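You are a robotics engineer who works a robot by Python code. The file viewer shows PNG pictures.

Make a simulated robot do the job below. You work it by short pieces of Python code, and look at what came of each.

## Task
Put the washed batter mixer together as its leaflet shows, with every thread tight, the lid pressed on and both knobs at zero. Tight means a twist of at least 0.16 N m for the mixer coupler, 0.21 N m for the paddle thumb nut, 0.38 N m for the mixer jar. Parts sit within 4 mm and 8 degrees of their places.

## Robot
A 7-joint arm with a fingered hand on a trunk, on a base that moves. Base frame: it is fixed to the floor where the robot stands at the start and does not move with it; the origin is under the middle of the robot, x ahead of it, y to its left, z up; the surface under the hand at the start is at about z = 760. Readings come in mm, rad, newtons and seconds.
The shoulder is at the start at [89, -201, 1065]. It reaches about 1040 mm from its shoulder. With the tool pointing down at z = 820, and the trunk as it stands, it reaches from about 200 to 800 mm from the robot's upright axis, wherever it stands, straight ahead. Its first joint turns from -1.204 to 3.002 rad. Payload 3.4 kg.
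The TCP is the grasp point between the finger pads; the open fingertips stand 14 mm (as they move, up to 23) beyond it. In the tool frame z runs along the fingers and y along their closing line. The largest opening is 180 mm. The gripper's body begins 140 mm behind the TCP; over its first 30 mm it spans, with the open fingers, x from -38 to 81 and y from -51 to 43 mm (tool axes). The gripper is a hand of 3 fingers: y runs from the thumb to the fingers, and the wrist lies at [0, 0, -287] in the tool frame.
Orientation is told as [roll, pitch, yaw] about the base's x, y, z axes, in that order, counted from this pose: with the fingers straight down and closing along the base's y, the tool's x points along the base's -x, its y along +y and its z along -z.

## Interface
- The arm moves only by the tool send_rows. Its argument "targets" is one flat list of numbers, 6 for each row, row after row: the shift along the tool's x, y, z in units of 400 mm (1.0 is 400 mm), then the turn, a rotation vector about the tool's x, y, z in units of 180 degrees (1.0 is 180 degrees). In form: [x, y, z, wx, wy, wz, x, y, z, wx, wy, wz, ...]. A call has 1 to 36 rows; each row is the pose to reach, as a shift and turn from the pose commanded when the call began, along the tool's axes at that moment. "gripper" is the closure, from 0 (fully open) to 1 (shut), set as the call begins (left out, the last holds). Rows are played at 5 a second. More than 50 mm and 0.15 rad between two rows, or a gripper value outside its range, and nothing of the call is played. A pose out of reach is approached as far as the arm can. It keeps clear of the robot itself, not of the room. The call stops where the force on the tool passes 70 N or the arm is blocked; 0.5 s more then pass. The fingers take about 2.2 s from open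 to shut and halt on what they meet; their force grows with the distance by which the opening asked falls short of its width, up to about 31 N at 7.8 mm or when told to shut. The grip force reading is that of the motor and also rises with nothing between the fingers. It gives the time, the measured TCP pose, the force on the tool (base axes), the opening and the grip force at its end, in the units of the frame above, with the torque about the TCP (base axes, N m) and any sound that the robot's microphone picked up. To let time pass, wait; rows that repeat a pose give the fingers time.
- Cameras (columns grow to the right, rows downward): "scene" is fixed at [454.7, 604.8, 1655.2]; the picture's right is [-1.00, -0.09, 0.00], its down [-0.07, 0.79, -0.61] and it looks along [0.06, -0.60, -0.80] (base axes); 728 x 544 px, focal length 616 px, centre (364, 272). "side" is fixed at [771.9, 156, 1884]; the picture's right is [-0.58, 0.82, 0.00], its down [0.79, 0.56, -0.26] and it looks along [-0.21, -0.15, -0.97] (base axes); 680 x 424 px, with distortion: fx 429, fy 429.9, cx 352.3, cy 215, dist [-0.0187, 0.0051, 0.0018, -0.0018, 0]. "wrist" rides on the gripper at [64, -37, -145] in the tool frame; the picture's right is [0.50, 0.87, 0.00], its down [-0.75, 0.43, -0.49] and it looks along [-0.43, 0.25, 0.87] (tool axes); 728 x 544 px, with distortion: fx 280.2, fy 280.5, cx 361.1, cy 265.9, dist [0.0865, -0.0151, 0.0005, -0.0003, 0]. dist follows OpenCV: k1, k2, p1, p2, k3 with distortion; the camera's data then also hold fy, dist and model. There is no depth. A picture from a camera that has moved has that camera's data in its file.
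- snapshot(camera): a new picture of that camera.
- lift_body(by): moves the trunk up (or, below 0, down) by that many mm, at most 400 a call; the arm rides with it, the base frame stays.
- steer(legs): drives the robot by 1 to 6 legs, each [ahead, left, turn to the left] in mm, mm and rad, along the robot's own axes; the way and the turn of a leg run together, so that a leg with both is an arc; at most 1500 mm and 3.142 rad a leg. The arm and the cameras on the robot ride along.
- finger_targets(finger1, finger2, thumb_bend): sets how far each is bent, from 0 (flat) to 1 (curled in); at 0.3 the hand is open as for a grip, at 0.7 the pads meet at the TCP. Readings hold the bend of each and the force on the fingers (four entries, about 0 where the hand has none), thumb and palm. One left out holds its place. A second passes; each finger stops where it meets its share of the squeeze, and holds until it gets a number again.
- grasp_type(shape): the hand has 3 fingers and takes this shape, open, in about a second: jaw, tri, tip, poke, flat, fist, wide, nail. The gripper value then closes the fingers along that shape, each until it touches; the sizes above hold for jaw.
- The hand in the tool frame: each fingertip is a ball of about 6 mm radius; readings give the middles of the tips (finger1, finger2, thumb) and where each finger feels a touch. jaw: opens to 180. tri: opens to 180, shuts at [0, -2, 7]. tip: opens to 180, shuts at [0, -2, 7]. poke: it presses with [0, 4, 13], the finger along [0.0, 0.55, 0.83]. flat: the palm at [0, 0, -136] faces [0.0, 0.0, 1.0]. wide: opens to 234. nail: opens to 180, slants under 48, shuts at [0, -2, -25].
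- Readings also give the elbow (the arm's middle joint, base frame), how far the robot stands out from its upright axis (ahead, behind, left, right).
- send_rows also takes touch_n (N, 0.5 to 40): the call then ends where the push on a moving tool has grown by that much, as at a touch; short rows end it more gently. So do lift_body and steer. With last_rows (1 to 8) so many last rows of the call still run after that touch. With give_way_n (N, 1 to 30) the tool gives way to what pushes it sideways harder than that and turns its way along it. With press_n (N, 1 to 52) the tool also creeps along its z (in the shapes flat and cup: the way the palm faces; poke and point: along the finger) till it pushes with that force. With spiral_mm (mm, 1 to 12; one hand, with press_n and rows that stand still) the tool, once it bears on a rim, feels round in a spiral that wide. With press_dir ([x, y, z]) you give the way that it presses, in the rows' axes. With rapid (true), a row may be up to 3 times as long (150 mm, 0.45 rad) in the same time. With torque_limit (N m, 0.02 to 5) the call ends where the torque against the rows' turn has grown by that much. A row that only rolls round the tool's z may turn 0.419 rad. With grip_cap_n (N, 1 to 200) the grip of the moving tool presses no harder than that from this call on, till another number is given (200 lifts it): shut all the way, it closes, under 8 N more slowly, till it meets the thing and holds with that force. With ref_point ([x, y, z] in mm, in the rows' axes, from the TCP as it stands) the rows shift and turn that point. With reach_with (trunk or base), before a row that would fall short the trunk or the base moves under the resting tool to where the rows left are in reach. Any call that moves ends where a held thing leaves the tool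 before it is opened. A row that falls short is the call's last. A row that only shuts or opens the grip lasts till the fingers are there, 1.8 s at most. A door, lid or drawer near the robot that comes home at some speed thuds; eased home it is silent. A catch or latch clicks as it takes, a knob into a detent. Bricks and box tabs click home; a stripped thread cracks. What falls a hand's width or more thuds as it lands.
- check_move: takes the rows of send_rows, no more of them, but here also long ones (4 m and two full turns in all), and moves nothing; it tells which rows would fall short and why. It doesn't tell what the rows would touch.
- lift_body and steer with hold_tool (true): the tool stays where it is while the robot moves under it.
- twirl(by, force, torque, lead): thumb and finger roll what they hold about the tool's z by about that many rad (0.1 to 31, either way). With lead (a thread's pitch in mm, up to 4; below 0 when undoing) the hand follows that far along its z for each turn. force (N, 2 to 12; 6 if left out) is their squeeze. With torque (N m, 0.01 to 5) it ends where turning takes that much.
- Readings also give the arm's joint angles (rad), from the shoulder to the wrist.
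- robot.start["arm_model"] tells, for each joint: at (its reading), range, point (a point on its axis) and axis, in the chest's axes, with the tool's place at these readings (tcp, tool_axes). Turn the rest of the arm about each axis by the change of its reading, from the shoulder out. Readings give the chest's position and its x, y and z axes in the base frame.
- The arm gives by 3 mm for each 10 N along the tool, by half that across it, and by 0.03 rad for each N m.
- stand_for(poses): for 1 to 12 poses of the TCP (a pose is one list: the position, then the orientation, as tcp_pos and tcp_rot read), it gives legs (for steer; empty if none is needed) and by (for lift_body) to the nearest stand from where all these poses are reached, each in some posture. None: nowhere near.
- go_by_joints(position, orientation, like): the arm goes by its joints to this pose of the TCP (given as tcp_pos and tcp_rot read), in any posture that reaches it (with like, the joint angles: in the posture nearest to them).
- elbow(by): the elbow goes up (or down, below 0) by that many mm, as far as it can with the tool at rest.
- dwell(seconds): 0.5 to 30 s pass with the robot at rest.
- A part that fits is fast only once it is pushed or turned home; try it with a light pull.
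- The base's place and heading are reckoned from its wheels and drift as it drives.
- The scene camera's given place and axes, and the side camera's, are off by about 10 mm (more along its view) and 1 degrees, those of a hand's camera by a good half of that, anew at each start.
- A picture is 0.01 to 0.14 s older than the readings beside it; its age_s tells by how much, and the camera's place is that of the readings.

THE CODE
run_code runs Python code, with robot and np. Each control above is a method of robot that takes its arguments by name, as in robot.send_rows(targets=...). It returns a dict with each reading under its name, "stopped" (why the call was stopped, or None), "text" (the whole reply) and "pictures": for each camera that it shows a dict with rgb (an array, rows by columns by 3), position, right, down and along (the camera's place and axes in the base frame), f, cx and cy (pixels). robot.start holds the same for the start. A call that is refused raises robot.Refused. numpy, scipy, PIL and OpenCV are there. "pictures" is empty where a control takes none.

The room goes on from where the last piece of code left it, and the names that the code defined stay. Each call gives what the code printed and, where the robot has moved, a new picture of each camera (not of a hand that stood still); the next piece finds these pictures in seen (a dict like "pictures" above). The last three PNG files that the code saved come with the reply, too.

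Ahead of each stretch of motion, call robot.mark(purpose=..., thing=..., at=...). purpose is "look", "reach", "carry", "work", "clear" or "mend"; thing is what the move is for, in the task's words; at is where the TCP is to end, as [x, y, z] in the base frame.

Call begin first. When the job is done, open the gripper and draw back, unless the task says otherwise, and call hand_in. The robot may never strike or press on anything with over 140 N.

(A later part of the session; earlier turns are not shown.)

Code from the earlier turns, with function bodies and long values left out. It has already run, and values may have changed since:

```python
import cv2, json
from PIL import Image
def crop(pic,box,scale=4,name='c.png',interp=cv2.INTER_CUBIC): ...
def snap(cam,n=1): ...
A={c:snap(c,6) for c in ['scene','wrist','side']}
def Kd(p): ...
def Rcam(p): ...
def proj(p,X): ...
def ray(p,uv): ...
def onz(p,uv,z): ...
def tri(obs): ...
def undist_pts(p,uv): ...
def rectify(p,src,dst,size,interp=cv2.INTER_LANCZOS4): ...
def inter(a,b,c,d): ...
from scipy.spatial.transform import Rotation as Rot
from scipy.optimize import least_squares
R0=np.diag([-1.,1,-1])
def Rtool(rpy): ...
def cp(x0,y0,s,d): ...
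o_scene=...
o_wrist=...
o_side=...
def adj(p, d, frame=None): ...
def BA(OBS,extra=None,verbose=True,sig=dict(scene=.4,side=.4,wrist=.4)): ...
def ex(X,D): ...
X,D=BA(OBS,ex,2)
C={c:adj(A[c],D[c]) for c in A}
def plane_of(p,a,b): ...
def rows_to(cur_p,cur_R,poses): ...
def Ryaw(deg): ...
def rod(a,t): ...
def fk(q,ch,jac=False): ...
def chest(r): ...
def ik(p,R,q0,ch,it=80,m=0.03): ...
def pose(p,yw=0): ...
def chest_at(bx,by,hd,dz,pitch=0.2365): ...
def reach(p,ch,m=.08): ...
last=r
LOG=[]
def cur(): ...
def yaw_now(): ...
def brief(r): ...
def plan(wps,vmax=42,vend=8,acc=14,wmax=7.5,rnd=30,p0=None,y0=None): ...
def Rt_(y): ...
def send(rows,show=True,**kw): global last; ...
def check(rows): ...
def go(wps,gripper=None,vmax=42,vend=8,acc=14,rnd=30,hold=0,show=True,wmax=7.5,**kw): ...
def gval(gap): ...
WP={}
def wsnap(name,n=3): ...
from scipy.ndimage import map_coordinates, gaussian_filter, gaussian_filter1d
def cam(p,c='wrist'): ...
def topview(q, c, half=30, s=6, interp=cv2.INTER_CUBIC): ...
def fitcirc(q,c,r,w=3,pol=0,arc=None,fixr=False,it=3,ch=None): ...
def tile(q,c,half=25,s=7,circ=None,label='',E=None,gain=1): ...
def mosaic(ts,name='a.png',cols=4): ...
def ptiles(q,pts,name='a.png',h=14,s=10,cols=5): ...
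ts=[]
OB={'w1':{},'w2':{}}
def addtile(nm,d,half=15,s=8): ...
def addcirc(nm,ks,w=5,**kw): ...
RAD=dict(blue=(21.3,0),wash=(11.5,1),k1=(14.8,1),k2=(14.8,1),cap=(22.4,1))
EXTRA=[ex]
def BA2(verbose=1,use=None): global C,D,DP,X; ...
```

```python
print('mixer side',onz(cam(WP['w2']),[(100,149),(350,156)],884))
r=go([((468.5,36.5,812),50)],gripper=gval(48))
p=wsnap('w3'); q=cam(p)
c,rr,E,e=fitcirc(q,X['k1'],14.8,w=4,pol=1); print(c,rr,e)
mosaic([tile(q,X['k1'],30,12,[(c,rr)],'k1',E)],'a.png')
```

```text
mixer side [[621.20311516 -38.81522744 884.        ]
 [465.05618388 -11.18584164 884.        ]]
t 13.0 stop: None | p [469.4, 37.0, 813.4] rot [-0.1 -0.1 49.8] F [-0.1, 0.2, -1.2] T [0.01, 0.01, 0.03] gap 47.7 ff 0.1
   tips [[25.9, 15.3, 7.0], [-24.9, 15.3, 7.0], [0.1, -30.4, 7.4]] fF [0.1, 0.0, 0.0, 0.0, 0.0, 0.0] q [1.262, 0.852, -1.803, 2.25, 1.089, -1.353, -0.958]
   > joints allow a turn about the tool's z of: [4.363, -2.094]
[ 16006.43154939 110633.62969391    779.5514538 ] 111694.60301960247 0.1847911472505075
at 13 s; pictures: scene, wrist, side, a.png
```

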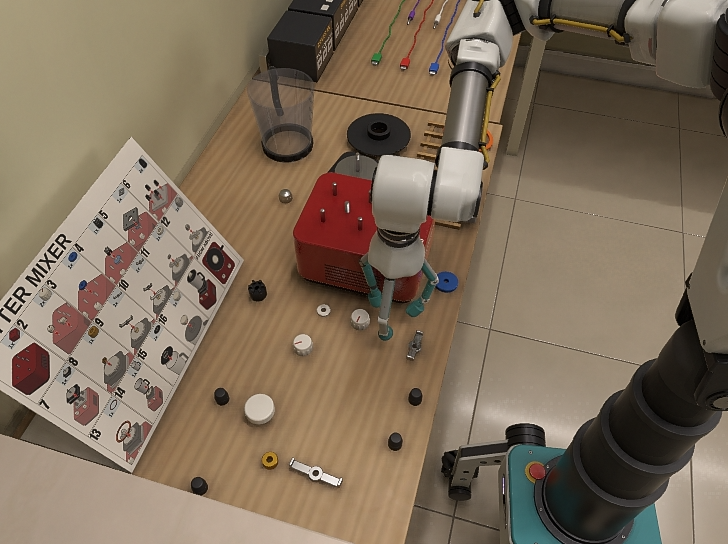

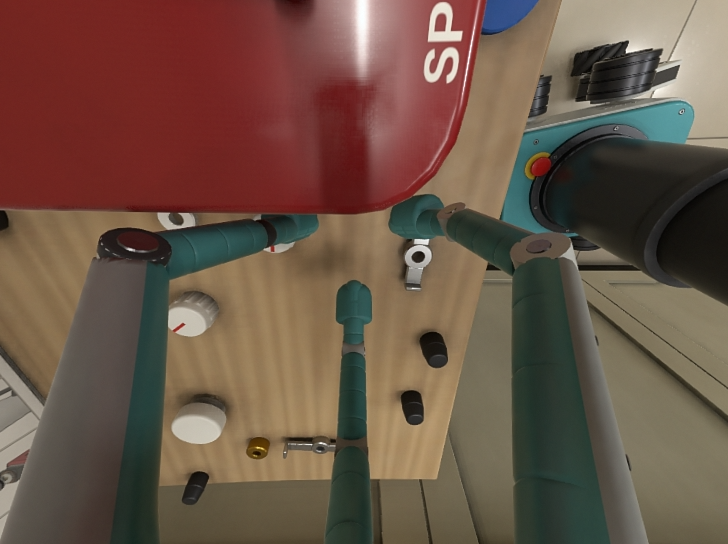

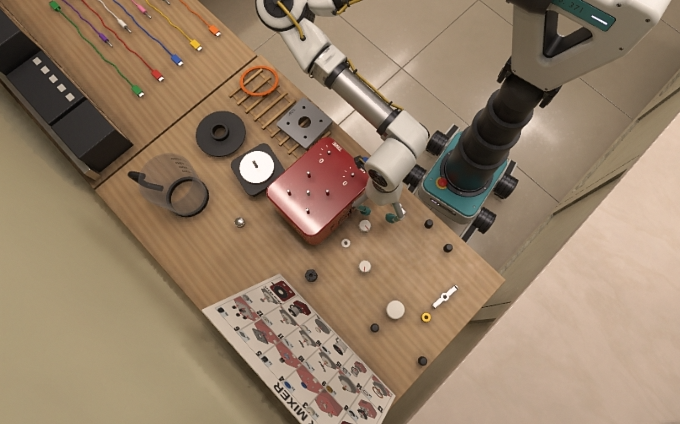

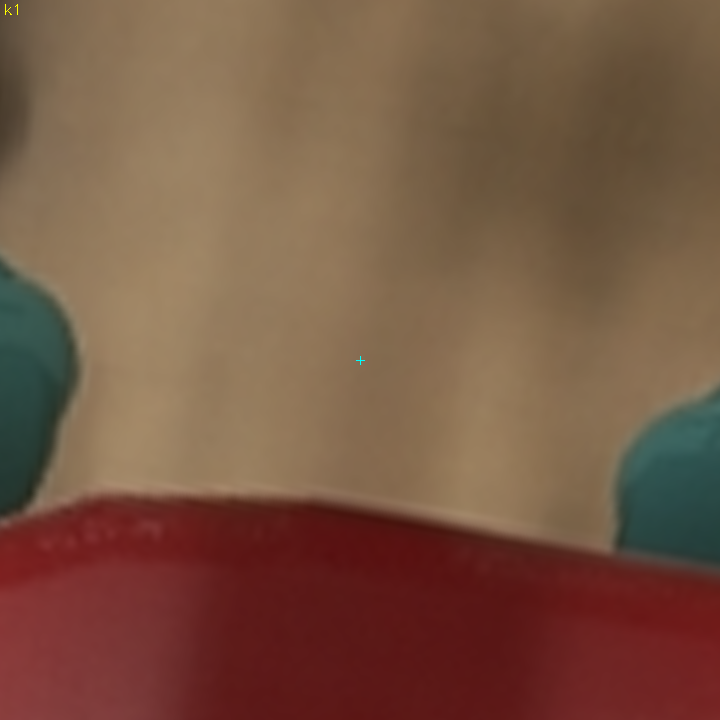

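```python
print(last['text'])
def fixed(n=3):
    return {c:adj(snap(c,n),D[c]) for c in ('scene','side')}
F=fixed()
def drawtips(q,box,s,name):
    im=crop(q,box,s,name).copy(); p,R=cur()
    for t in np.array(last['fingertips'])@R.T+p:
        u=(proj(q,t)[0]-box[:2]+.5)*s; rr=6*q['f']/np.linalg.norm(t-q['position'])*s
        cv2.circle(im,(int(u[0]),int(u[1])),int(rr),(255,255,0),1)
    Image.fromarray(im).save(name)
drawtips(F['scene'],(300,220,470,380),8,'a.png')
drawtips(F['side'],(320,140,440,280),9,'b.png')
drawtips(cam(WP['w3']),(150,170,470,380),5,'c.png')
```

```text
t: 13.0
tcp_pos: [469.4, 37.0, 813.4]
tcp_rot: [-0.001, -0.001, 0.87]
force: [-0.1, 0.2, -1.2]
wrist_torque: [0.01, 0.01, 0.03]
finger_gap: 47.7
finger_force: 0.1
shape: jaw
bend: [0.59, 0.59, 0.59]
finger forces: [0.1, 0.0, 0.0, 0.0, 0.0, 0.0]
fingertips: [[25.9, 15.3, 7.0], [-24.9, 15.3, 7.0], [0.1, -30.4, 7.4]]
joint angles: [1.262, 0.852, -1.803, 2.25, 1.089, -1.353, -0.958]
elbow: [341.5, -295.0, 1194.5]
joints allow a turn about the tool's z of: [4.363, -2.094]
trunk travel left (down, up): [-395.0, 147.0]
robot x, y, heading: [54.8, 180.9, 0.003]
stands out: [480.0, 279.0, 270.0, 549.0]
chest position: [63.2, 172.0, 1288.4]
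chest axes: [[0.9998, 0.0025, -0.0188], [-0.0025, 1.0, 0.0043], [0.0188, -0.0042, 0.9998]]
at 13 s; pictures: a.png, b.png, c.png
```

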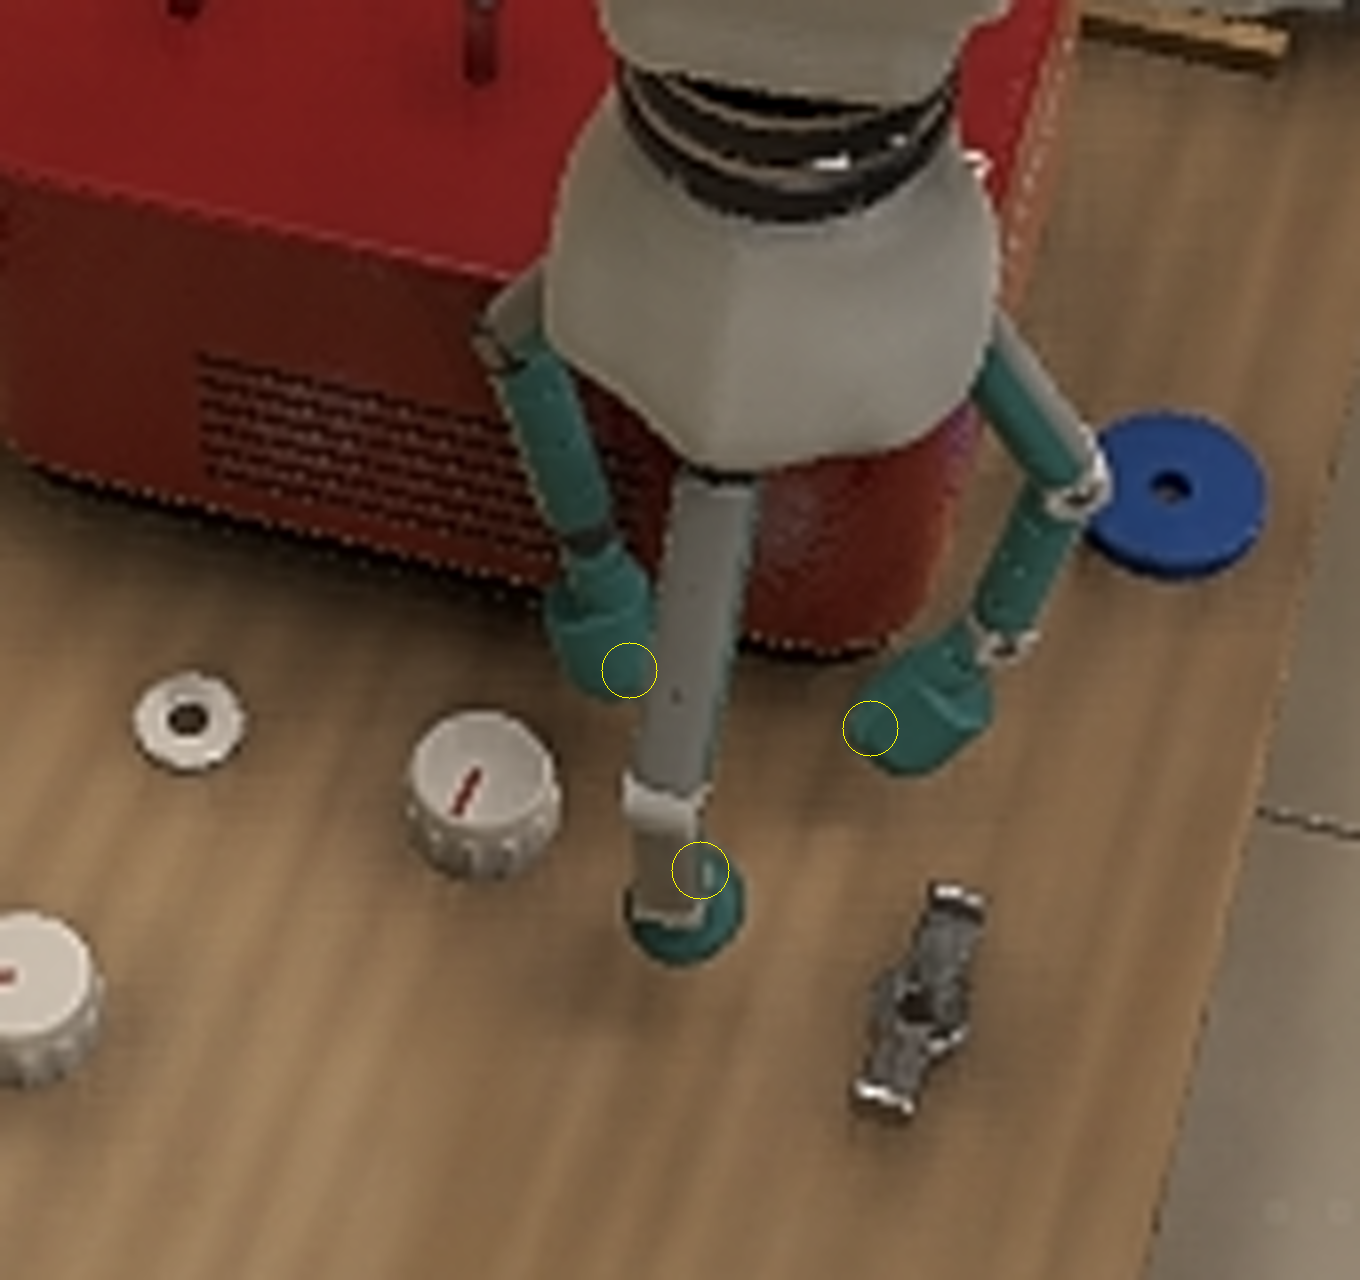

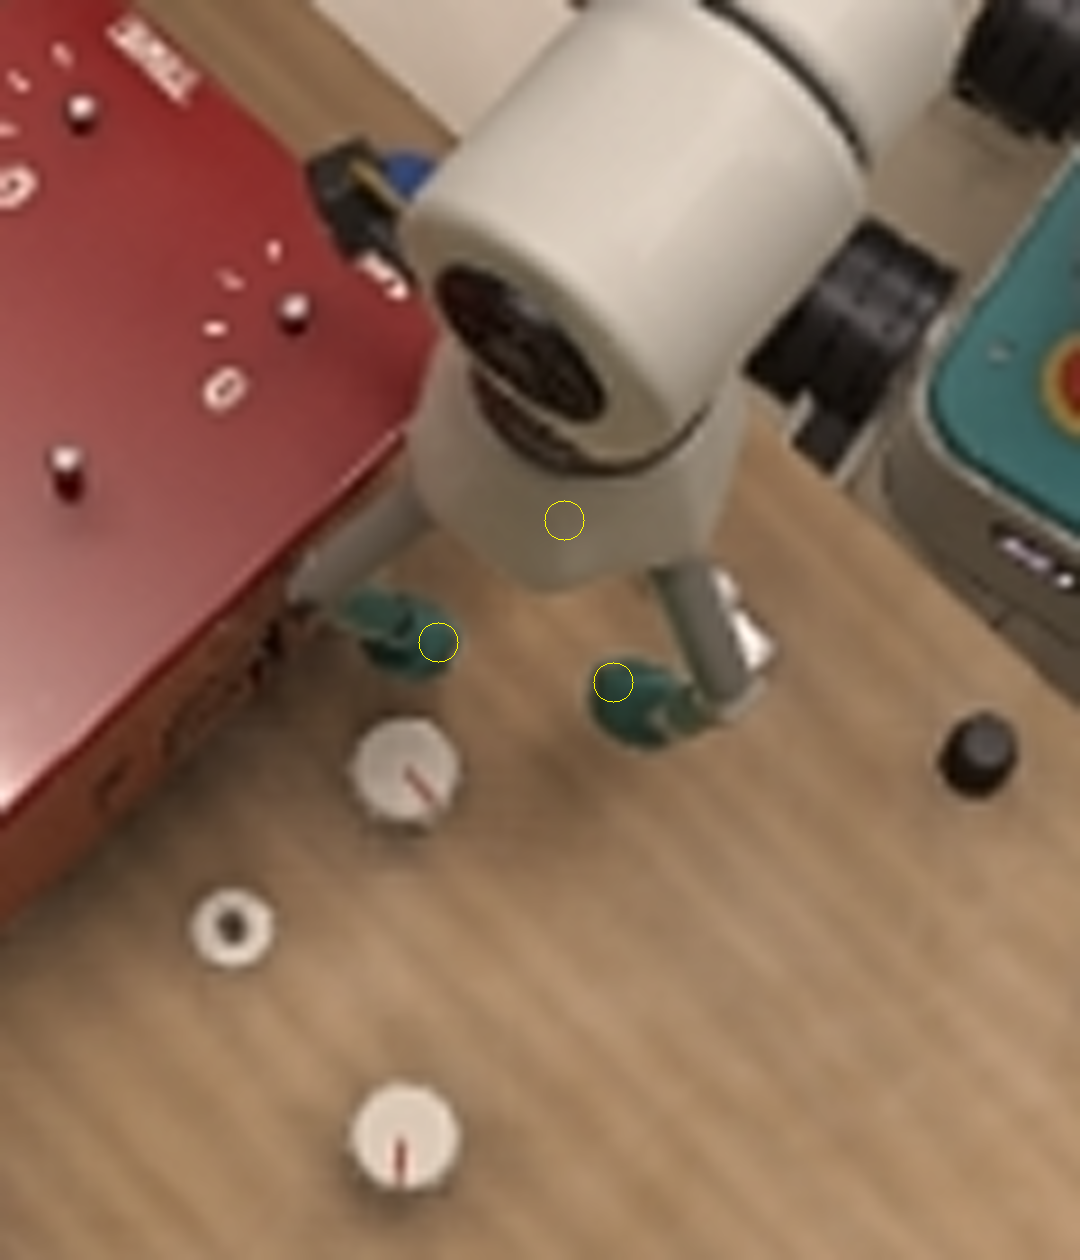

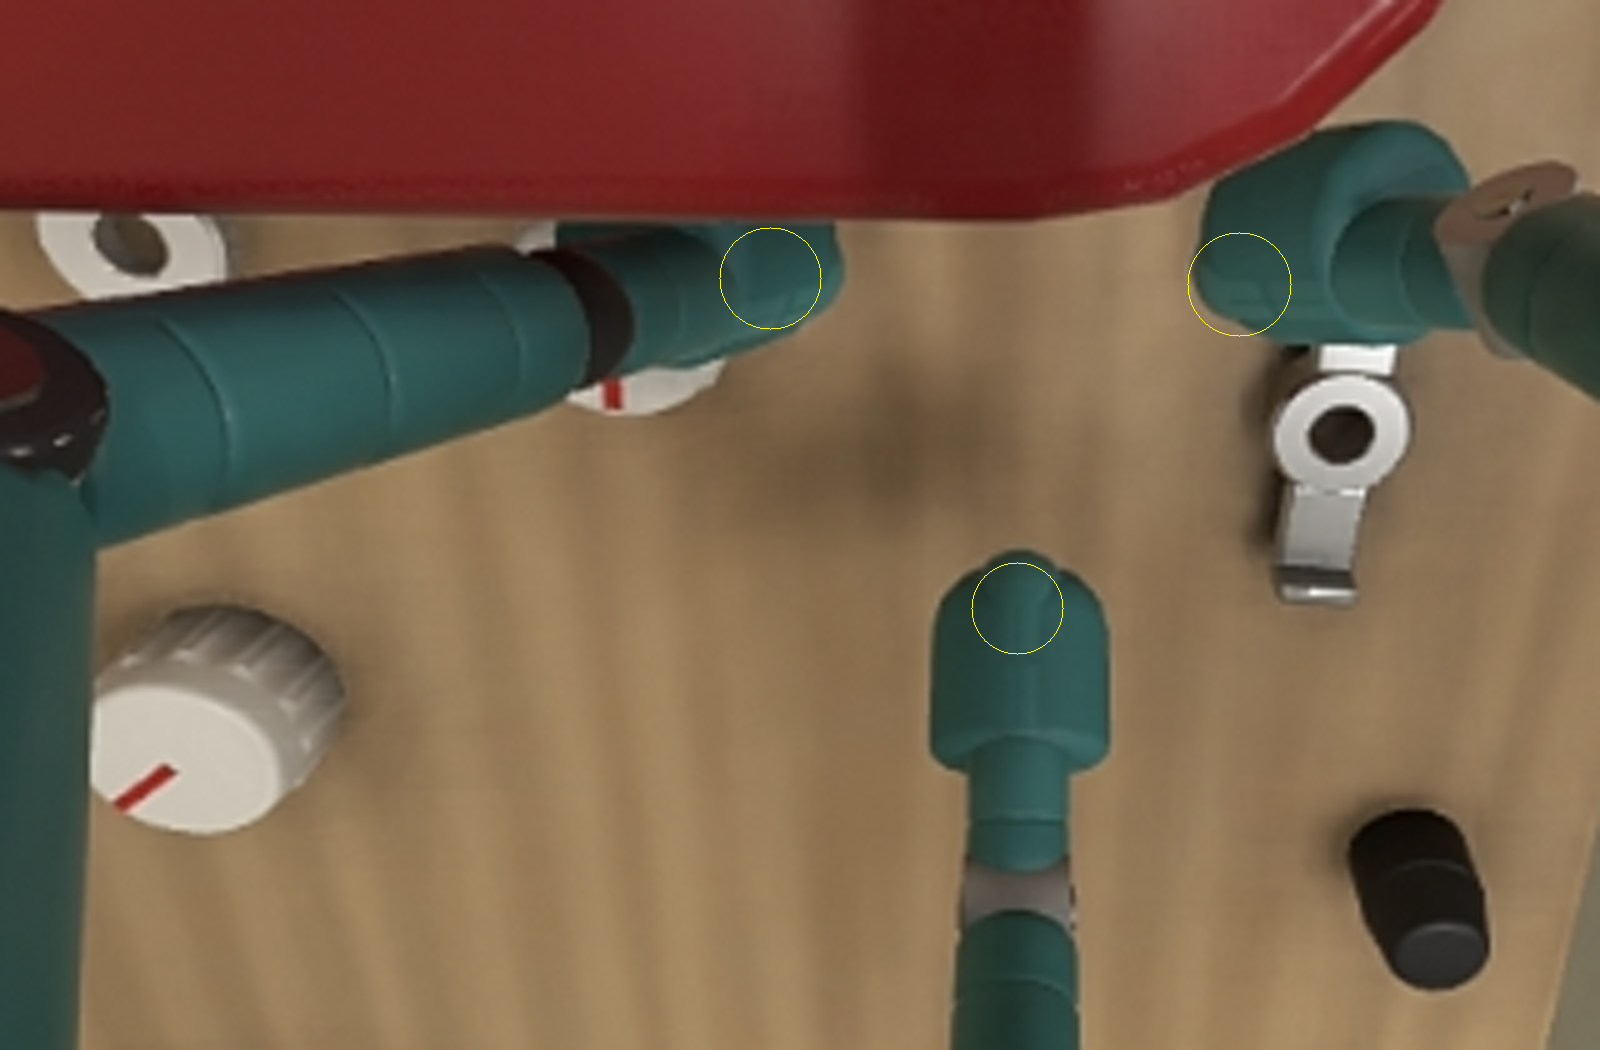

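```python
# knob 1 keeps its old observations under another name
for o in [o_scene,o_side]+list(OB.values()):
    if 'k1' in o: o['k1old']=o.pop('k1')
X['k1old']=X['k1'].copy()
def ex(X,D):
    return [(X[k][2]-X['sA'][2])/.3 for k in ['sB','sC','sD']]+[(X[k][2]-X['b1'][2])/.5 for k in ['b2','b3','b4']]+[(X['k1old'][2]-X['k2'][2])/.3,(X['zT'][2]-X['zS'][2])/.2,(X['tT'][2]-X['tS'][2])/.3,(X['ps'][2]-X['pl'][2])/1,(X['wash'][2]-764)/5]
EXTRA=[ex]
RAD['ps']=(10.3,1)
ts=addcirc('w3',['k2','cap','ps'],w=3)
q=cam(WP['w3'])
for k in ['b1','b2','b3','b4','spc','pl']: ts.append(tile(q,X[k],15,10,None,k,gain=1.5))
g=onz(F['scene'],(360.3,317.2),779.5)
for c in ('scene','side'):
    cc,rr,E,e=fitcirc(F[c],g,14.8,w=4,pol=1); print(c,cc,rr,e); ts.append(tile(F[c],g,30,5,[(cc,rr)],c,E))
mosaic(ts,'a.png',6)
```

```text
w3 k2 [611.1  88.6 779.5] 14.7 0.19
w3 cap [657.9 213.6 783.3] 22.6 0.4
w3 ps [425.9  69.7 768.3] 9.9 0.1
scene [523.023682   28.2134886 779.5      ] 14.882853717828882 0.19992717538595084
side [523.13271274  27.78772586 779.5       ] 15.005507821606514 0.2946672257195706
at 13 s; pictures: a.png
```

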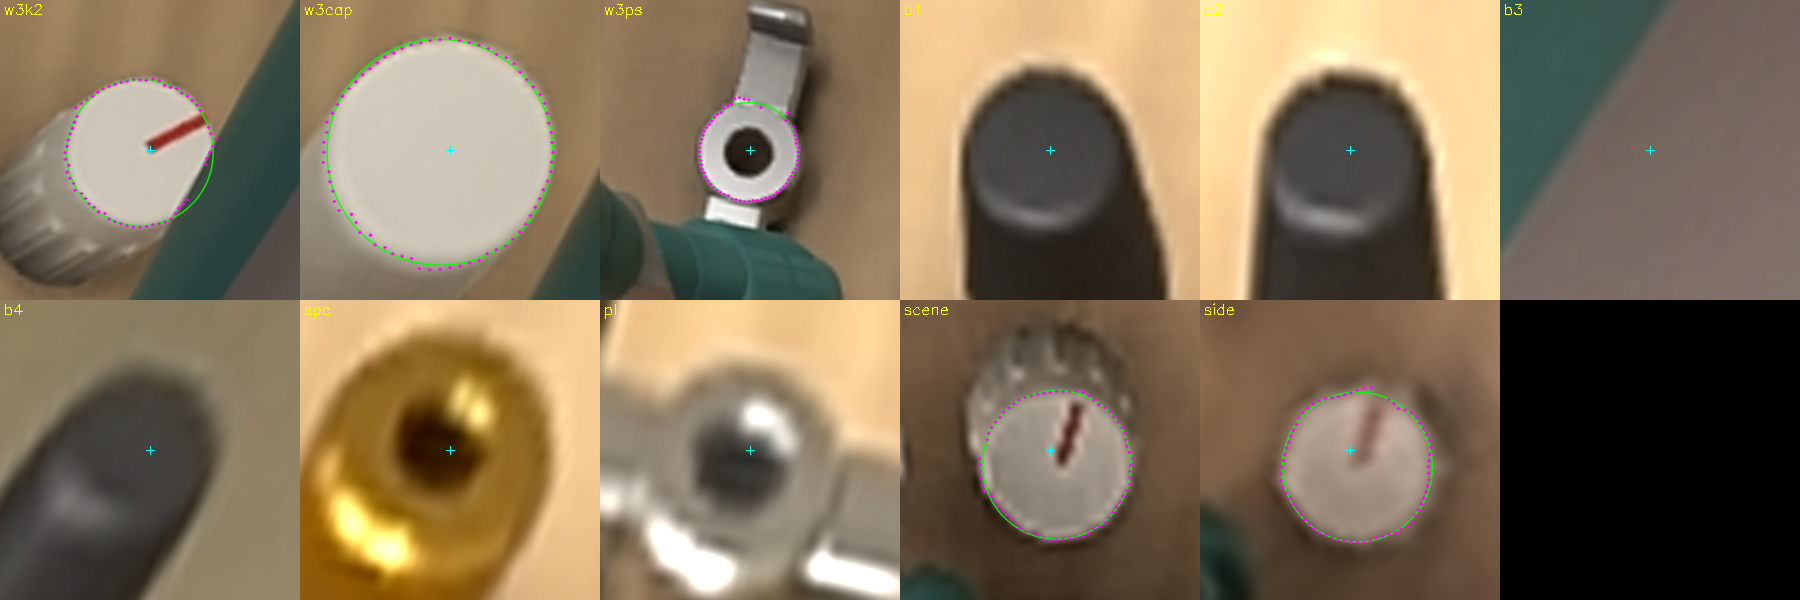

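```python
addtile('w3',dict(b1=(146,151),b2=(146,154),spc=(139,146),pl=(143,160)),15,10)
BA2(0); print({k:np.round(X[k],1) for k in ('k2','tS','tT','wash','zS')})
F={c:adj({**F[c],**{k:A[c][k] for k in ('position','right','down','along')}},D[c]) for c in F}
def pointer(q,c,r0=3,r1=12):
    im=q['rgb'].astype(np.float32); a=np.radians(np.arange(0,360,.5)); rr=np.arange(r0,r1,.25)
    P=np.stack([c[0]+np.outer(np.cos(a),rr),c[1]+np.outer(np.sin(a),rr),np.full((len(a),len(rr)),c[2])],-1)
    uv=proj(q,P.reshape(-1,3)); v=[map_coordinates(im[...,j],[uv[:,1],uv[:,0]],order=1).reshape(len(a),-1) for j in range(3)]
    s=(v[0]-v[1]).mean(1); s=s-np.median(s); i=s.argmax(); w=np.clip(s-.4*s[i],0,None)*(np.cos(a-a[i])>.8)
    return np.degrees(np.angle((w*np.exp(1j*a)).sum()))
cs=[]
for c in ('scene','side'):
    cc,rr,E,e=fitcirc(F[c],[523,28,X['k2'][2]],14.8,w=3,pol=1); print(c,cc,rr,pointer(F[c],cc)); cs.append(cc)
k1=np.mean(cs,0)
robot.mark(purpose="reach",thing="first knob",at=[float(k1[0]),float(k1[1]),780])
r=go([((k1[0],k1[1],812),50)],vmax=25)
p=wsnap('w4'); q=cam(p)
c,rr,E,e=fitcirc(q,k1,14.8,w=2.5,pol=1,arc=(-10,170),fixr=True); print(c,rr,e,pointer(q,c))
mosaic([tile(q,k1,30,12,[(c,rr)],'k1',E)],'a.png')
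```

```text
rms 0.4166461248210452
scene [ -5.24  -2.72 -13.95] [ 0.12 -0.18 -0.66] sd [3.84 3.67 3.63] [0.18 0.21 0.25]
side [ 4.54 -5.18 -2.41] [-0.01  0.08  0.28] sd [4.3  3.81 4.1 ] [0.19 0.22 0.29]
wrist [ 3.93 -2.33  2.85] [0.01 0.42 0.19] sd [0.93 1.9  3.01] [0.11 0.18 0.26]
  w1 [ 0.02  0.04 -0.03] [-0.01  0.03  0.01]
  w2 [ 0.09 -0.03  0.18] [ 0.    0.02 -0.01]
  w0 [-0.4   0.13 -0.44] [0.07 0.06 0.  ]
  w3 [-0.09 -0.02 -0.13] [ 0.01 -0.04 -0.  ]
{'k2': array([613.5,  89.9, 778.1]), 'tS': array([460.3, -55.5, 896.2]), 'tT': array([ 445.6, -137.9,  896.2]), 'wash': array([589.8,  12.7, 763.6]), 'zS': array([486.8, -60.2, 884.8])}
scene [523.18610989  28.35576058 778.06173292] 14.939560105235667 67.78229724884392
side [523.16787372  28.20099865 778.06173292] 15.065187604101043 71.67679505225529
t 14.5 stop: None | p [524.0, 29.4, 809.1] rot [ 0.1 -0.1 49.8] F [-0.2, 0.6, 0.5] T [0.01, 0.03, -0.03] gap 47.7 ff 0.0
   tips [[25.9, 15.3, 7.0], [-24.9, 15.3, 7.0], [0.1, -30.4, 7.4]] fF [0.0, 0.0, 0.1, 0.1, 0.0, 0.1] q [1.283, 0.812, -1.766, 2.093, 1.169, -1.326, -1.086]
   > joints allow a turn about the tool's z of: [4.538, -1.92]
[521.49140105  28.32871269 778.06173292] 14.8 0.7859747855189863 157.7009285384036
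at 15 s; pictures: scene, wrist, side, a.png
```

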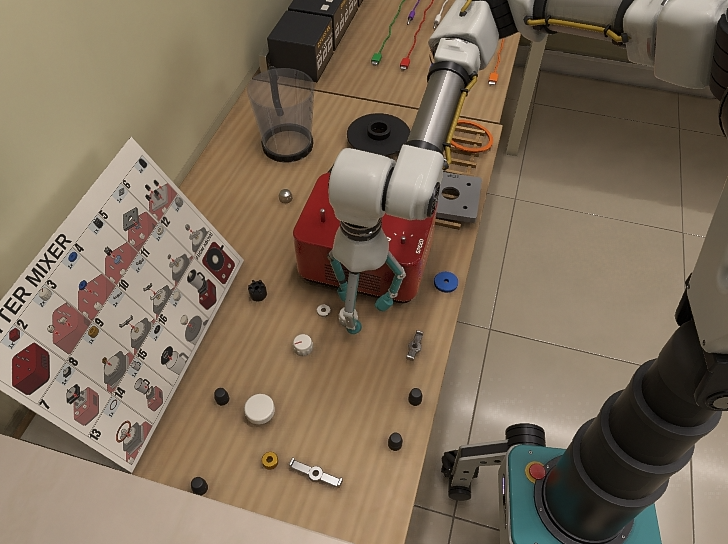

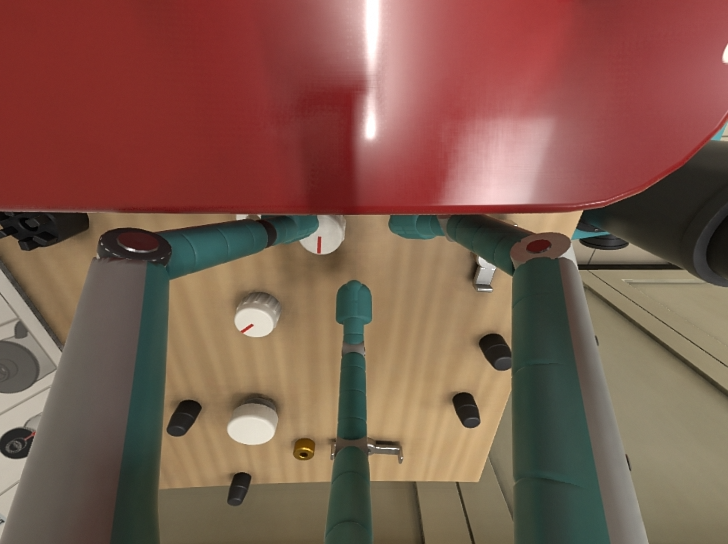

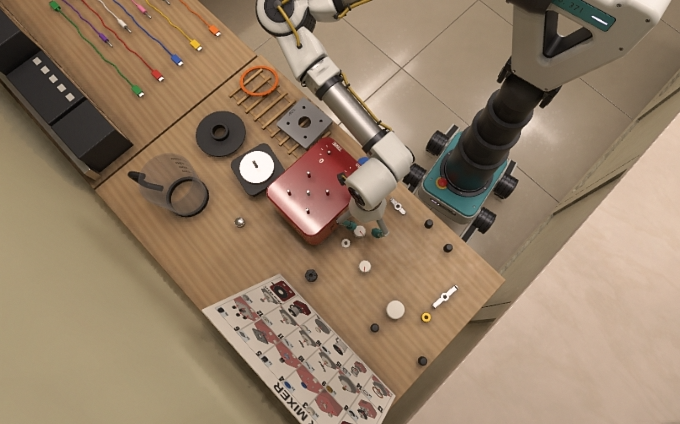

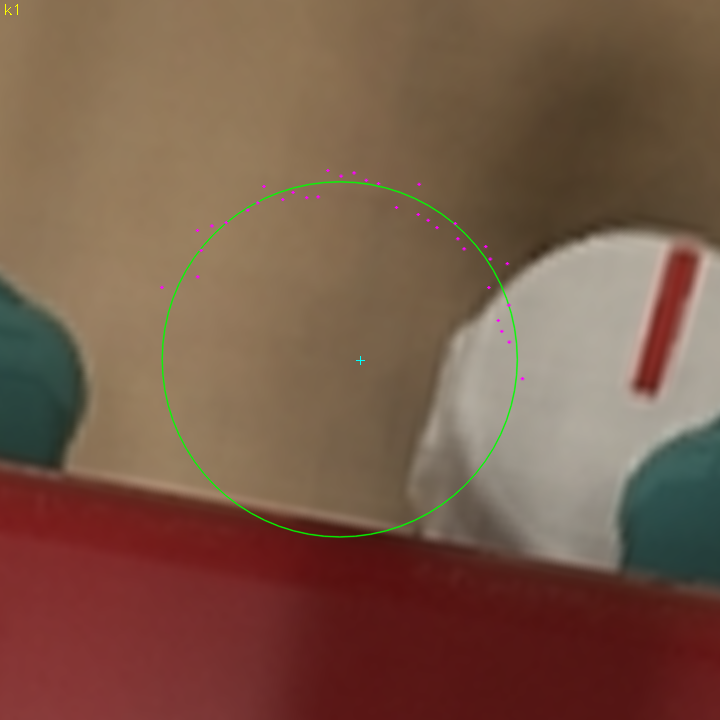

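```python
q=cam(WP['w4']); c1=fitcirc(q,[546.5,24.5,778.1],14.8,w=2.5,pol=1,arc=(60,150),fixr=True)[0]; print(c1)
r=robot.dwell(seconds=1.0); last=r; brief(r)
p=wsnap('w4b'); q=cam(p)
c,rr,E,e=fitcirc(q,c1,14.8,w=2.5,pol=1,arc=(60,150),fixr=True); print(c,rr,e)
F=fixed()
ts=[tile(q,c1,40,7,[(c,rr)],'k1',E)]
for cn in ('scene','side'):
    cc,rr,E,e=fitcirc(F[cn],c,14.8,w=2.5,pol=1,fixr=True); print(cn,cc,rr); ts.append(tile(F[cn],c1,40,7,[(cc,rr)],cn,E))
mosaic(ts,'a.png')
```

```text
[546.07220669  24.15827695 778.1       ]
t 15.5 stop: None | p [524.1, 29.0, 809.0] rot [ 0.1 -0.1 49.8] F [0.5, 0.1, -0.6] T [-0.01, -0.01, 0.03] gap 47.7 ff 0.1
   tips [[25.9, 15.3, 7.0], [-24.9, 15.3, 7.0], [0.1, -30.4, 7.4]] fF [0.1, 0.1, 0.0, 0.0, 0.0, 0.1] q [1.283, 0.812, -1.766, 2.093, 1.168, -1.326, -1.086]
   > mean force: [0.05, -0.16, 0.2]
[545.65579365  24.37922727 778.1       ] 14.8 0.09596246039904699
scene [544.47401142  25.03073662 778.1       ] 14.8
side [543.65695751  25.42682009 778.1       ] 14.8
at 16 s; pictures: scene, wrist, side, a.png
```

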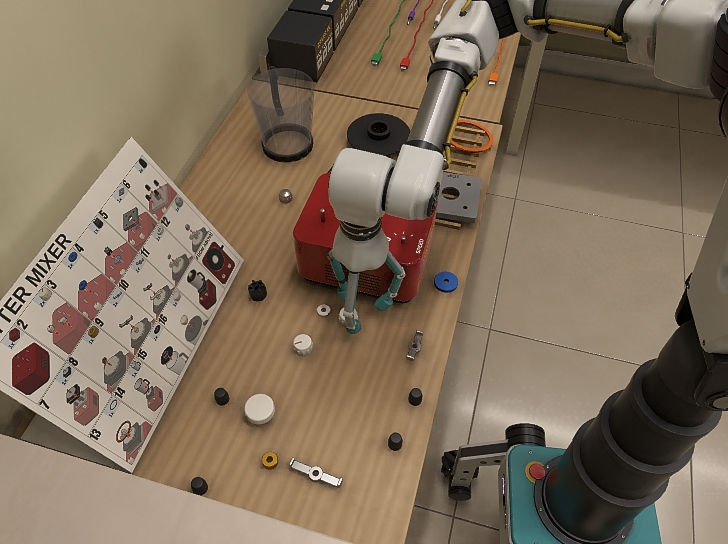

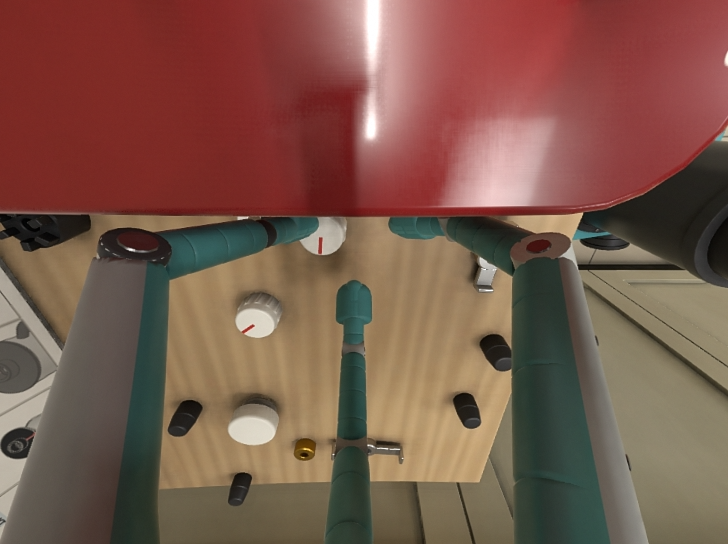

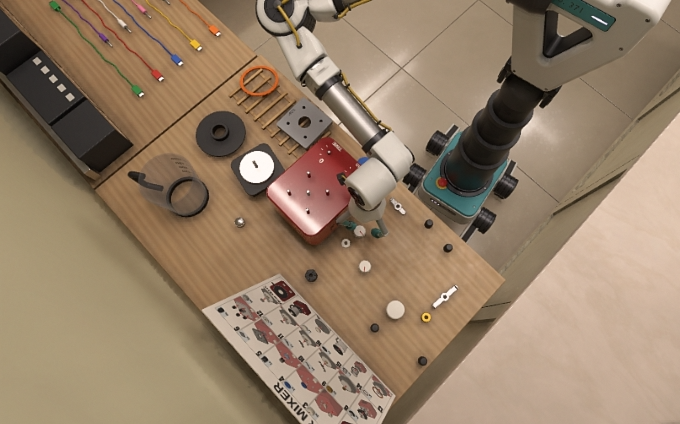

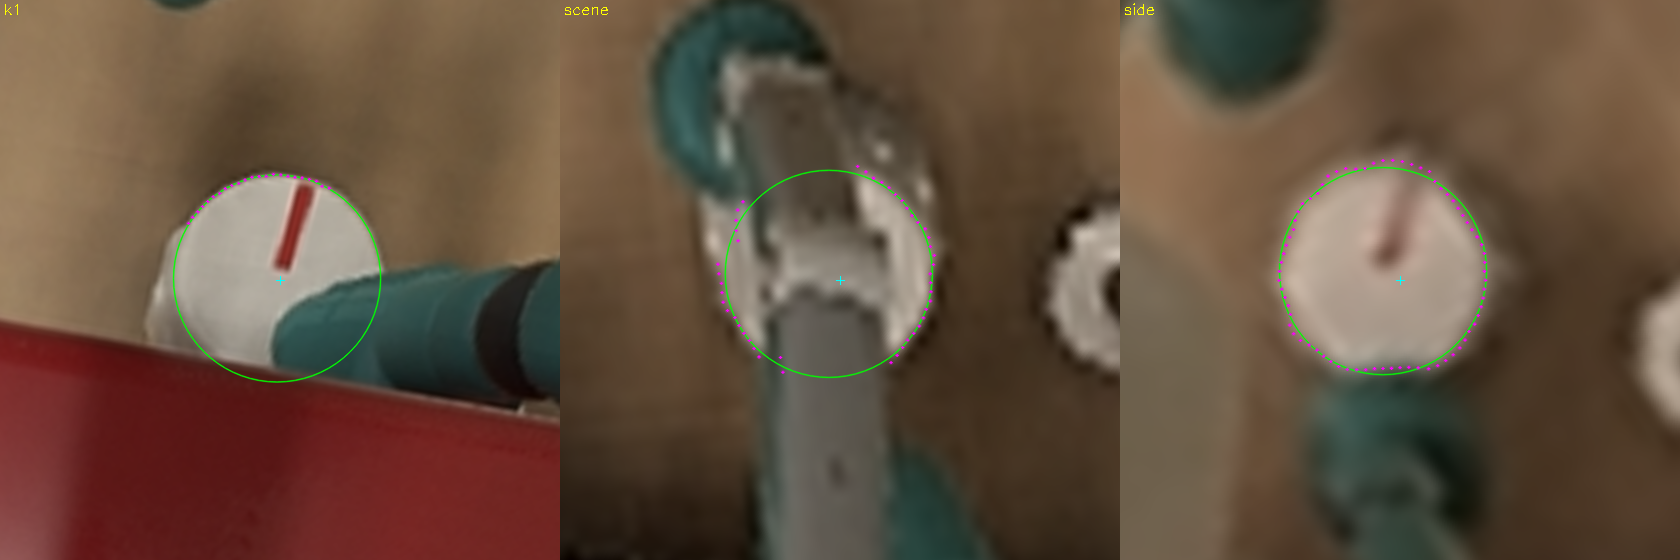

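```python
# keep my own account of the commanded pose
CMD=[np.array([k1[0],k1[1],812])-np.array([0.9,0.5,1.4])*0+ (np.array(last['tcp_pos'])-np.array([k1[0],k1[1],812]))*.5, Rtool(last['tcp_rot'])]
def send(rows,show=True,base=None,**kw):
    global last,CMD
    p,R=base if base is not None else CMD
    r=robot.send_rows(targets=rows_to(p,R,[(a,Rt_(y)) for a,y in rows]),**kw); last=r; LOG.append({k:v for k,v in r.items() if k!='pictures'})
    if r['stopped'] or any(k in kw for k in ('press_n','give_way_n')): CMD=list(cur())
    else: CMD=[np.array(rows[-1][0],float),Rt_(rows[-1][1])]
    if show: brief(r); print('   err',np.round(cur()[0]-rows[-1][0],1))
    return r
def check(rows):
    p,R=CMD; r=robot.check_move(targets=rows_to(p,R,[(a,Rt_(y)) for a,y in rows])); return r['text'].split('\nfingertips')[0]
def cmd_yaw(): return float(np.degrees(Rot.from_matrix(CMD[1]@R0).as_euler('xyz')[2]))
def go(wps,gripper=None,vmax=42,vend=6,acc=12,rnd=30,hold=0,show=True,wmax=7.5,**kw):
    rows=plan(wps,vmax=vmax,vend=vend,acc=acc,rnd=rnd,wmax=wmax,p0=CMD[0],y0=cmd_yaw()); rows+=[rows[-1]]*hold
    assert len(rows)<=36,len(rows)
    c=check(rows)
    if 'every row is in reach' not in c: print('NOT SENT:',c); raise RuntimeError('reach')
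    if gripper is not None: kw['gripper']=float(gripper)
    return send(rows,show=show,**kw)
def grip(gap=None,n=1,**kw):
    global last
    r=robot.send_rows(targets=[0.]*6*n,gripper=1.0 if gap is None else float(gval(gap)),**kw); last=r; LOG.append({k:v for k,v in r.items() if k!='pictures'}); brief(r); return r
k1=np.array([544.8,24.8,778.1])
robot.mark(purpose="reach",thing="first knob",at=[544.8,24.8,779])
r=go([((k1[0],k1[1],805),50),((k1[0],k1[1],779),50)],gripper=gval(44),vmax=10,vend=3,acc=5,rnd=8)
p=wsnap('w5'); q=cam(p)
c,rr,E,e=fitcirc(q,k1,14.8,w=2.5,pol=1,arc=(20,140),fixr=True); print(c,rr,e,pointer(q,c))
mosaic([tile(q,k1,40,9,[(c,rr)],'k1',E)],'a.png')
```

```text
t 17.4 stop: None | p [544.8, 25.1, 780.9] rot [ 0.1 -0.1 49.8] F [0.2, 0.6, 0.6] T [-0.01, 0.0, 0.0] gap 44.9 ff 0.0
   tips [[23.6, 13.6, 6.6], [-23.9, 14.3, 6.8], [-0.1, -28.3, 7.9]] fF [0.1, 0.1, 0.0, 0.0, 0.0, 0.1] q [1.246, 0.777, -1.772, 1.986, 1.154, -1.281, -1.14]
   > joints allow a turn about the tool's z of: [4.712, -1.92]
   err [0.  0.3 1.9]
[544.72675661  25.86412205 778.1       ] 14.8 0.09028641308616603 169.5187901211702
at 17 s; pictures: scene, wrist, side, a.png
```

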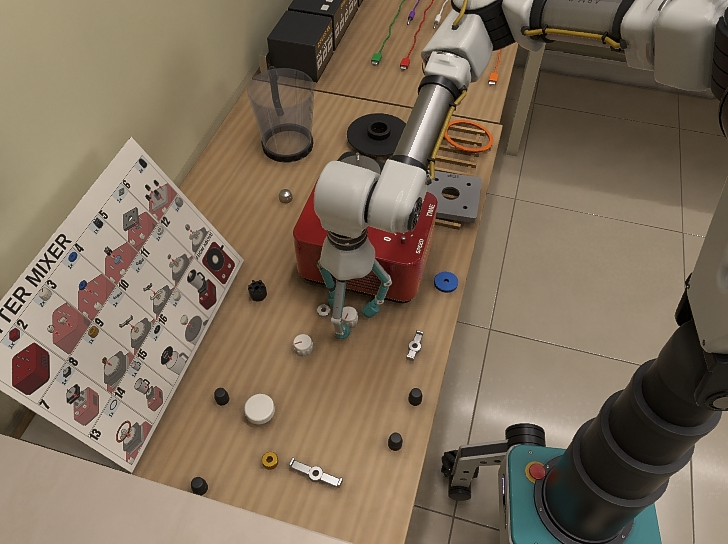

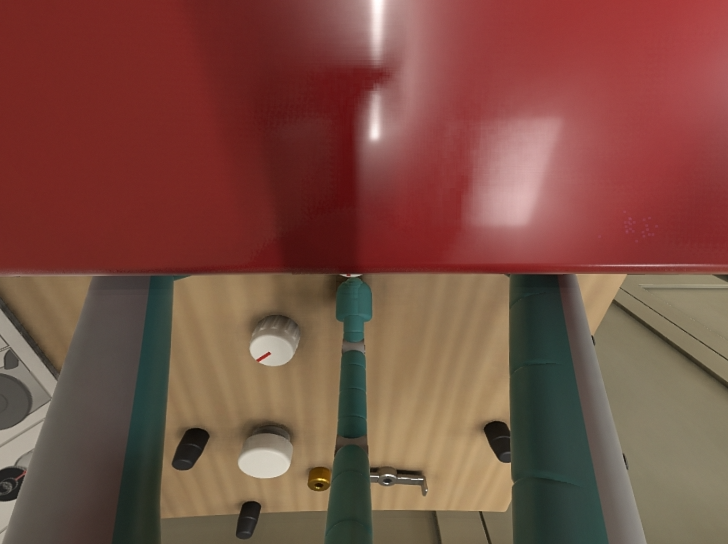

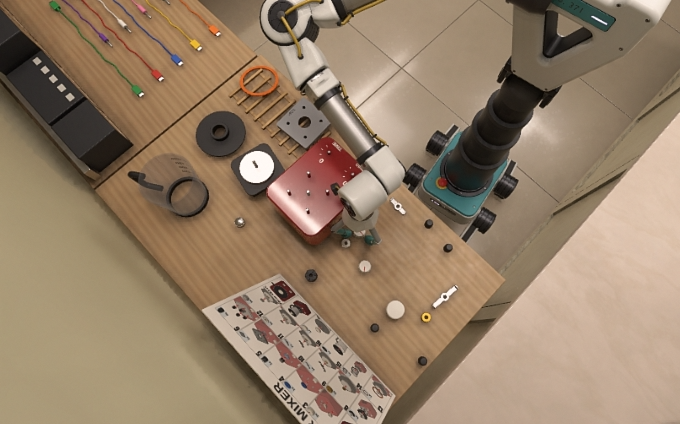

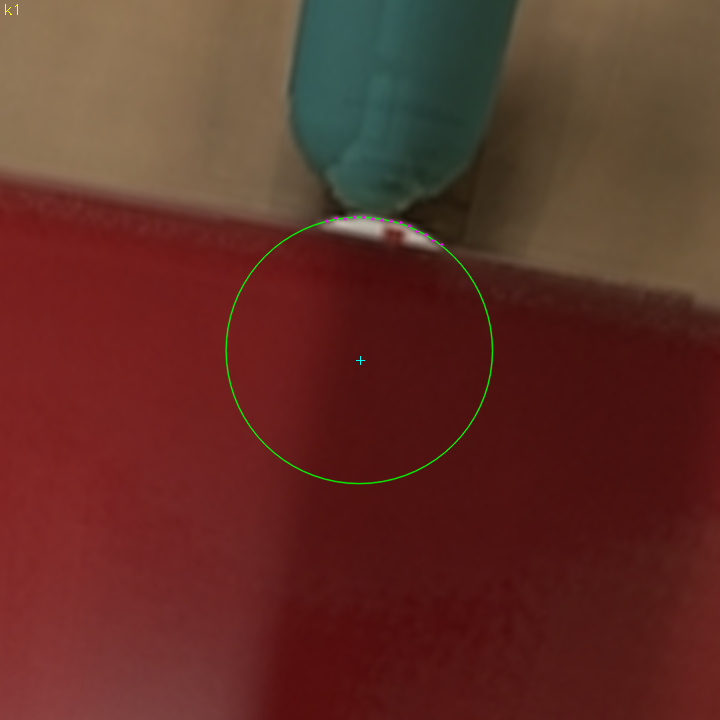

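```python
r=go([((544.8,24.8,776),50)],vmax=3,vend=2,acc=2)
robot.mark(purpose="reach",thing="first knob",at=[544.8,24.8,778])
r=grip(grip_cap_n=20)
```

```text
t 18.1 stop: None | p [543.2, 26.6, 777.2] rot [ 0.1 -0.1 49.8] F [-1.0, 0.3, 0.6] T [-0.07, 0.01, -0.02] gap 44.9 ff 0.1
   tips [[23.6, 13.6, 6.6], [-23.9, 14.3, 6.8], [-0.1, -28.3, 7.9]] fF [0.0, 0.1, 0.1, 0.0, 0.0, 0.1] q [1.241, 0.771, -1.773, 1.983, 1.147, -1.278, -1.138]
   > joints allow a turn about the tool's z of: [4.712, -1.92]
   err [-1.6  1.8  1.2]
t 19.4 stop: None | p [543.2, 26.3, 776.9] rot [ 0.1 -0.1 49.8] F [-0.2, 1.1, -0.5] T [0.01, 0.02, 0.01] gap 30.5 ff 14.5
   tips [[16.5, 10.1, 6.1], [-18.8, 11.5, 7.4], [-0.3, -18.6, 6.0]] fF [11.7, 13.0, 0.1, 0.1, 13.3, 0.1] q [1.241, 0.773, -1.775, 1.981, 1.147, -1.278, -1.138]
   > mean force: [-0.08, -0.28, 0.0]
   > touch: [[13.2, 8.4, 6.1], [-16.2, 9.3, 7.1], [-1.7, -15.6, 6.1]]
   > joints allow a turn about the tool's z of: [4.712, -1.92]
at 19 s; pictures: scene, wrist, side
```

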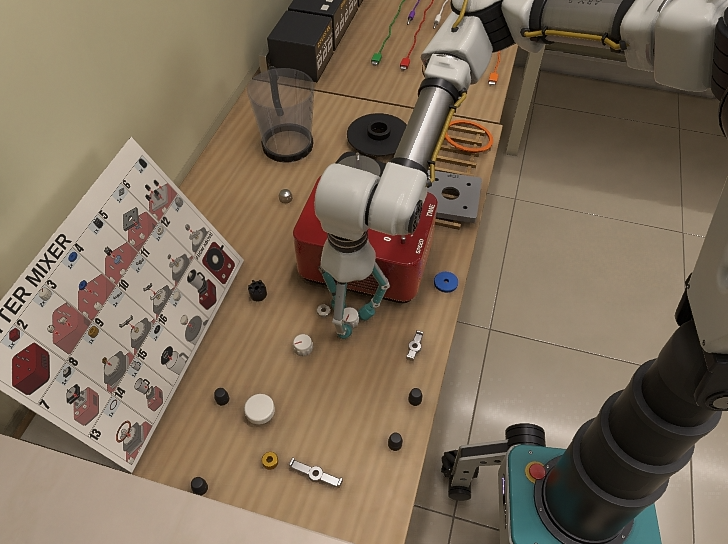

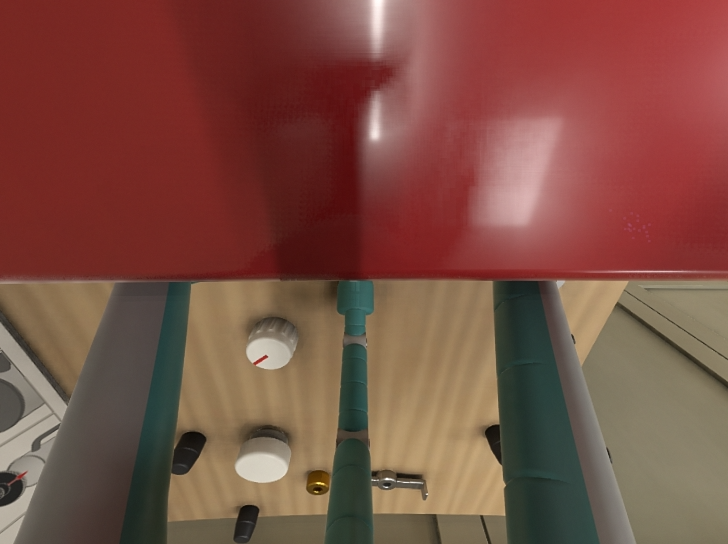

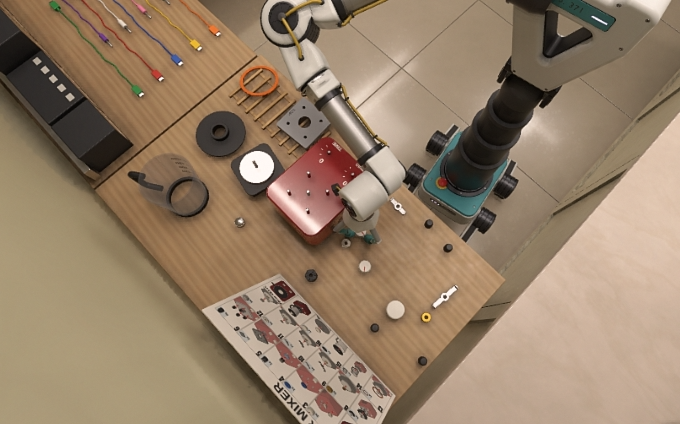

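```python
robot.mark(purpose="carry",thing="first knob",at=[460.3,-55.5,905])
r=go([((544.8,28,915),48),((490,-20,985),-10),((460.3,-55.5,980),-35)],rnd=45,hold=1)
p=wsnap('w6'); q=cam(p)
def held(q,ztool,r,w=3,pol=1,arc=None,c0=(0,0),**kw):
    p,R=q['tcp']; c,rr,E,e=fitcirc(q,p+R@np.array([c0[0],c0[1],ztool]),r,w=w,pol=pol,arc=arc,**kw)
    return c,rr,E,e,R.T@(c-p)
c,rr,E,e,ct=held(q,-1.2,14.8); print(c,rr,e,ct,pointer(q,c))
ts=[tile(q,c,24,5,[(c,rr)],'k1',E)]
for k in ['sA','sB','sC','sD','sp','tS','tT','zS','zT','jbt','jbb','coup','nut','b1','b2','b3','b4']:
    u=proj(q,X[k])[0]
    if 0<u[0]<728 and 0<u[1]<544: ts.append(tile(q,X[k],15,8,None,k,gain=1.2))
mosaic(ts,'a.png',7)
```

```text
t 23.2 stop: None | p [458.8, -55.1, 982.0] rot [  0.2   0.2 -35.2] F [-0.1, -0.4, 0.3] T [0.0, 0.02, 0.0] gap 30.0 ff 13.4
   tips [[16.5, 10.1, 6.1], [-18.8, 11.5, 7.4], [-0.3, -18.6, 6.0]] fF [11.4, 13.9, 0.1, 0.0, 13.1, 0.0] q [1.48, 1.161, -1.534, 2.442, 1.497, -1.564, 0.325]
   > touch: [[13.0, 7.8, 5.8], [-17.9, 10.1, 7.1], [-0.8, -14.8, 6.1]]
   > joints allow a turn about the tool's z of: [2.618, -3.316]
   err [-1.5  0.4  2. ]
[461.02467667 -54.88968874 983.199985  ] 15.014347396947597 0.09539005530027467 [-1.69356285  1.45843502 -1.19924697] -11.360805807319341
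at 23 s; pictures: scene, wrist, side, a.png
```

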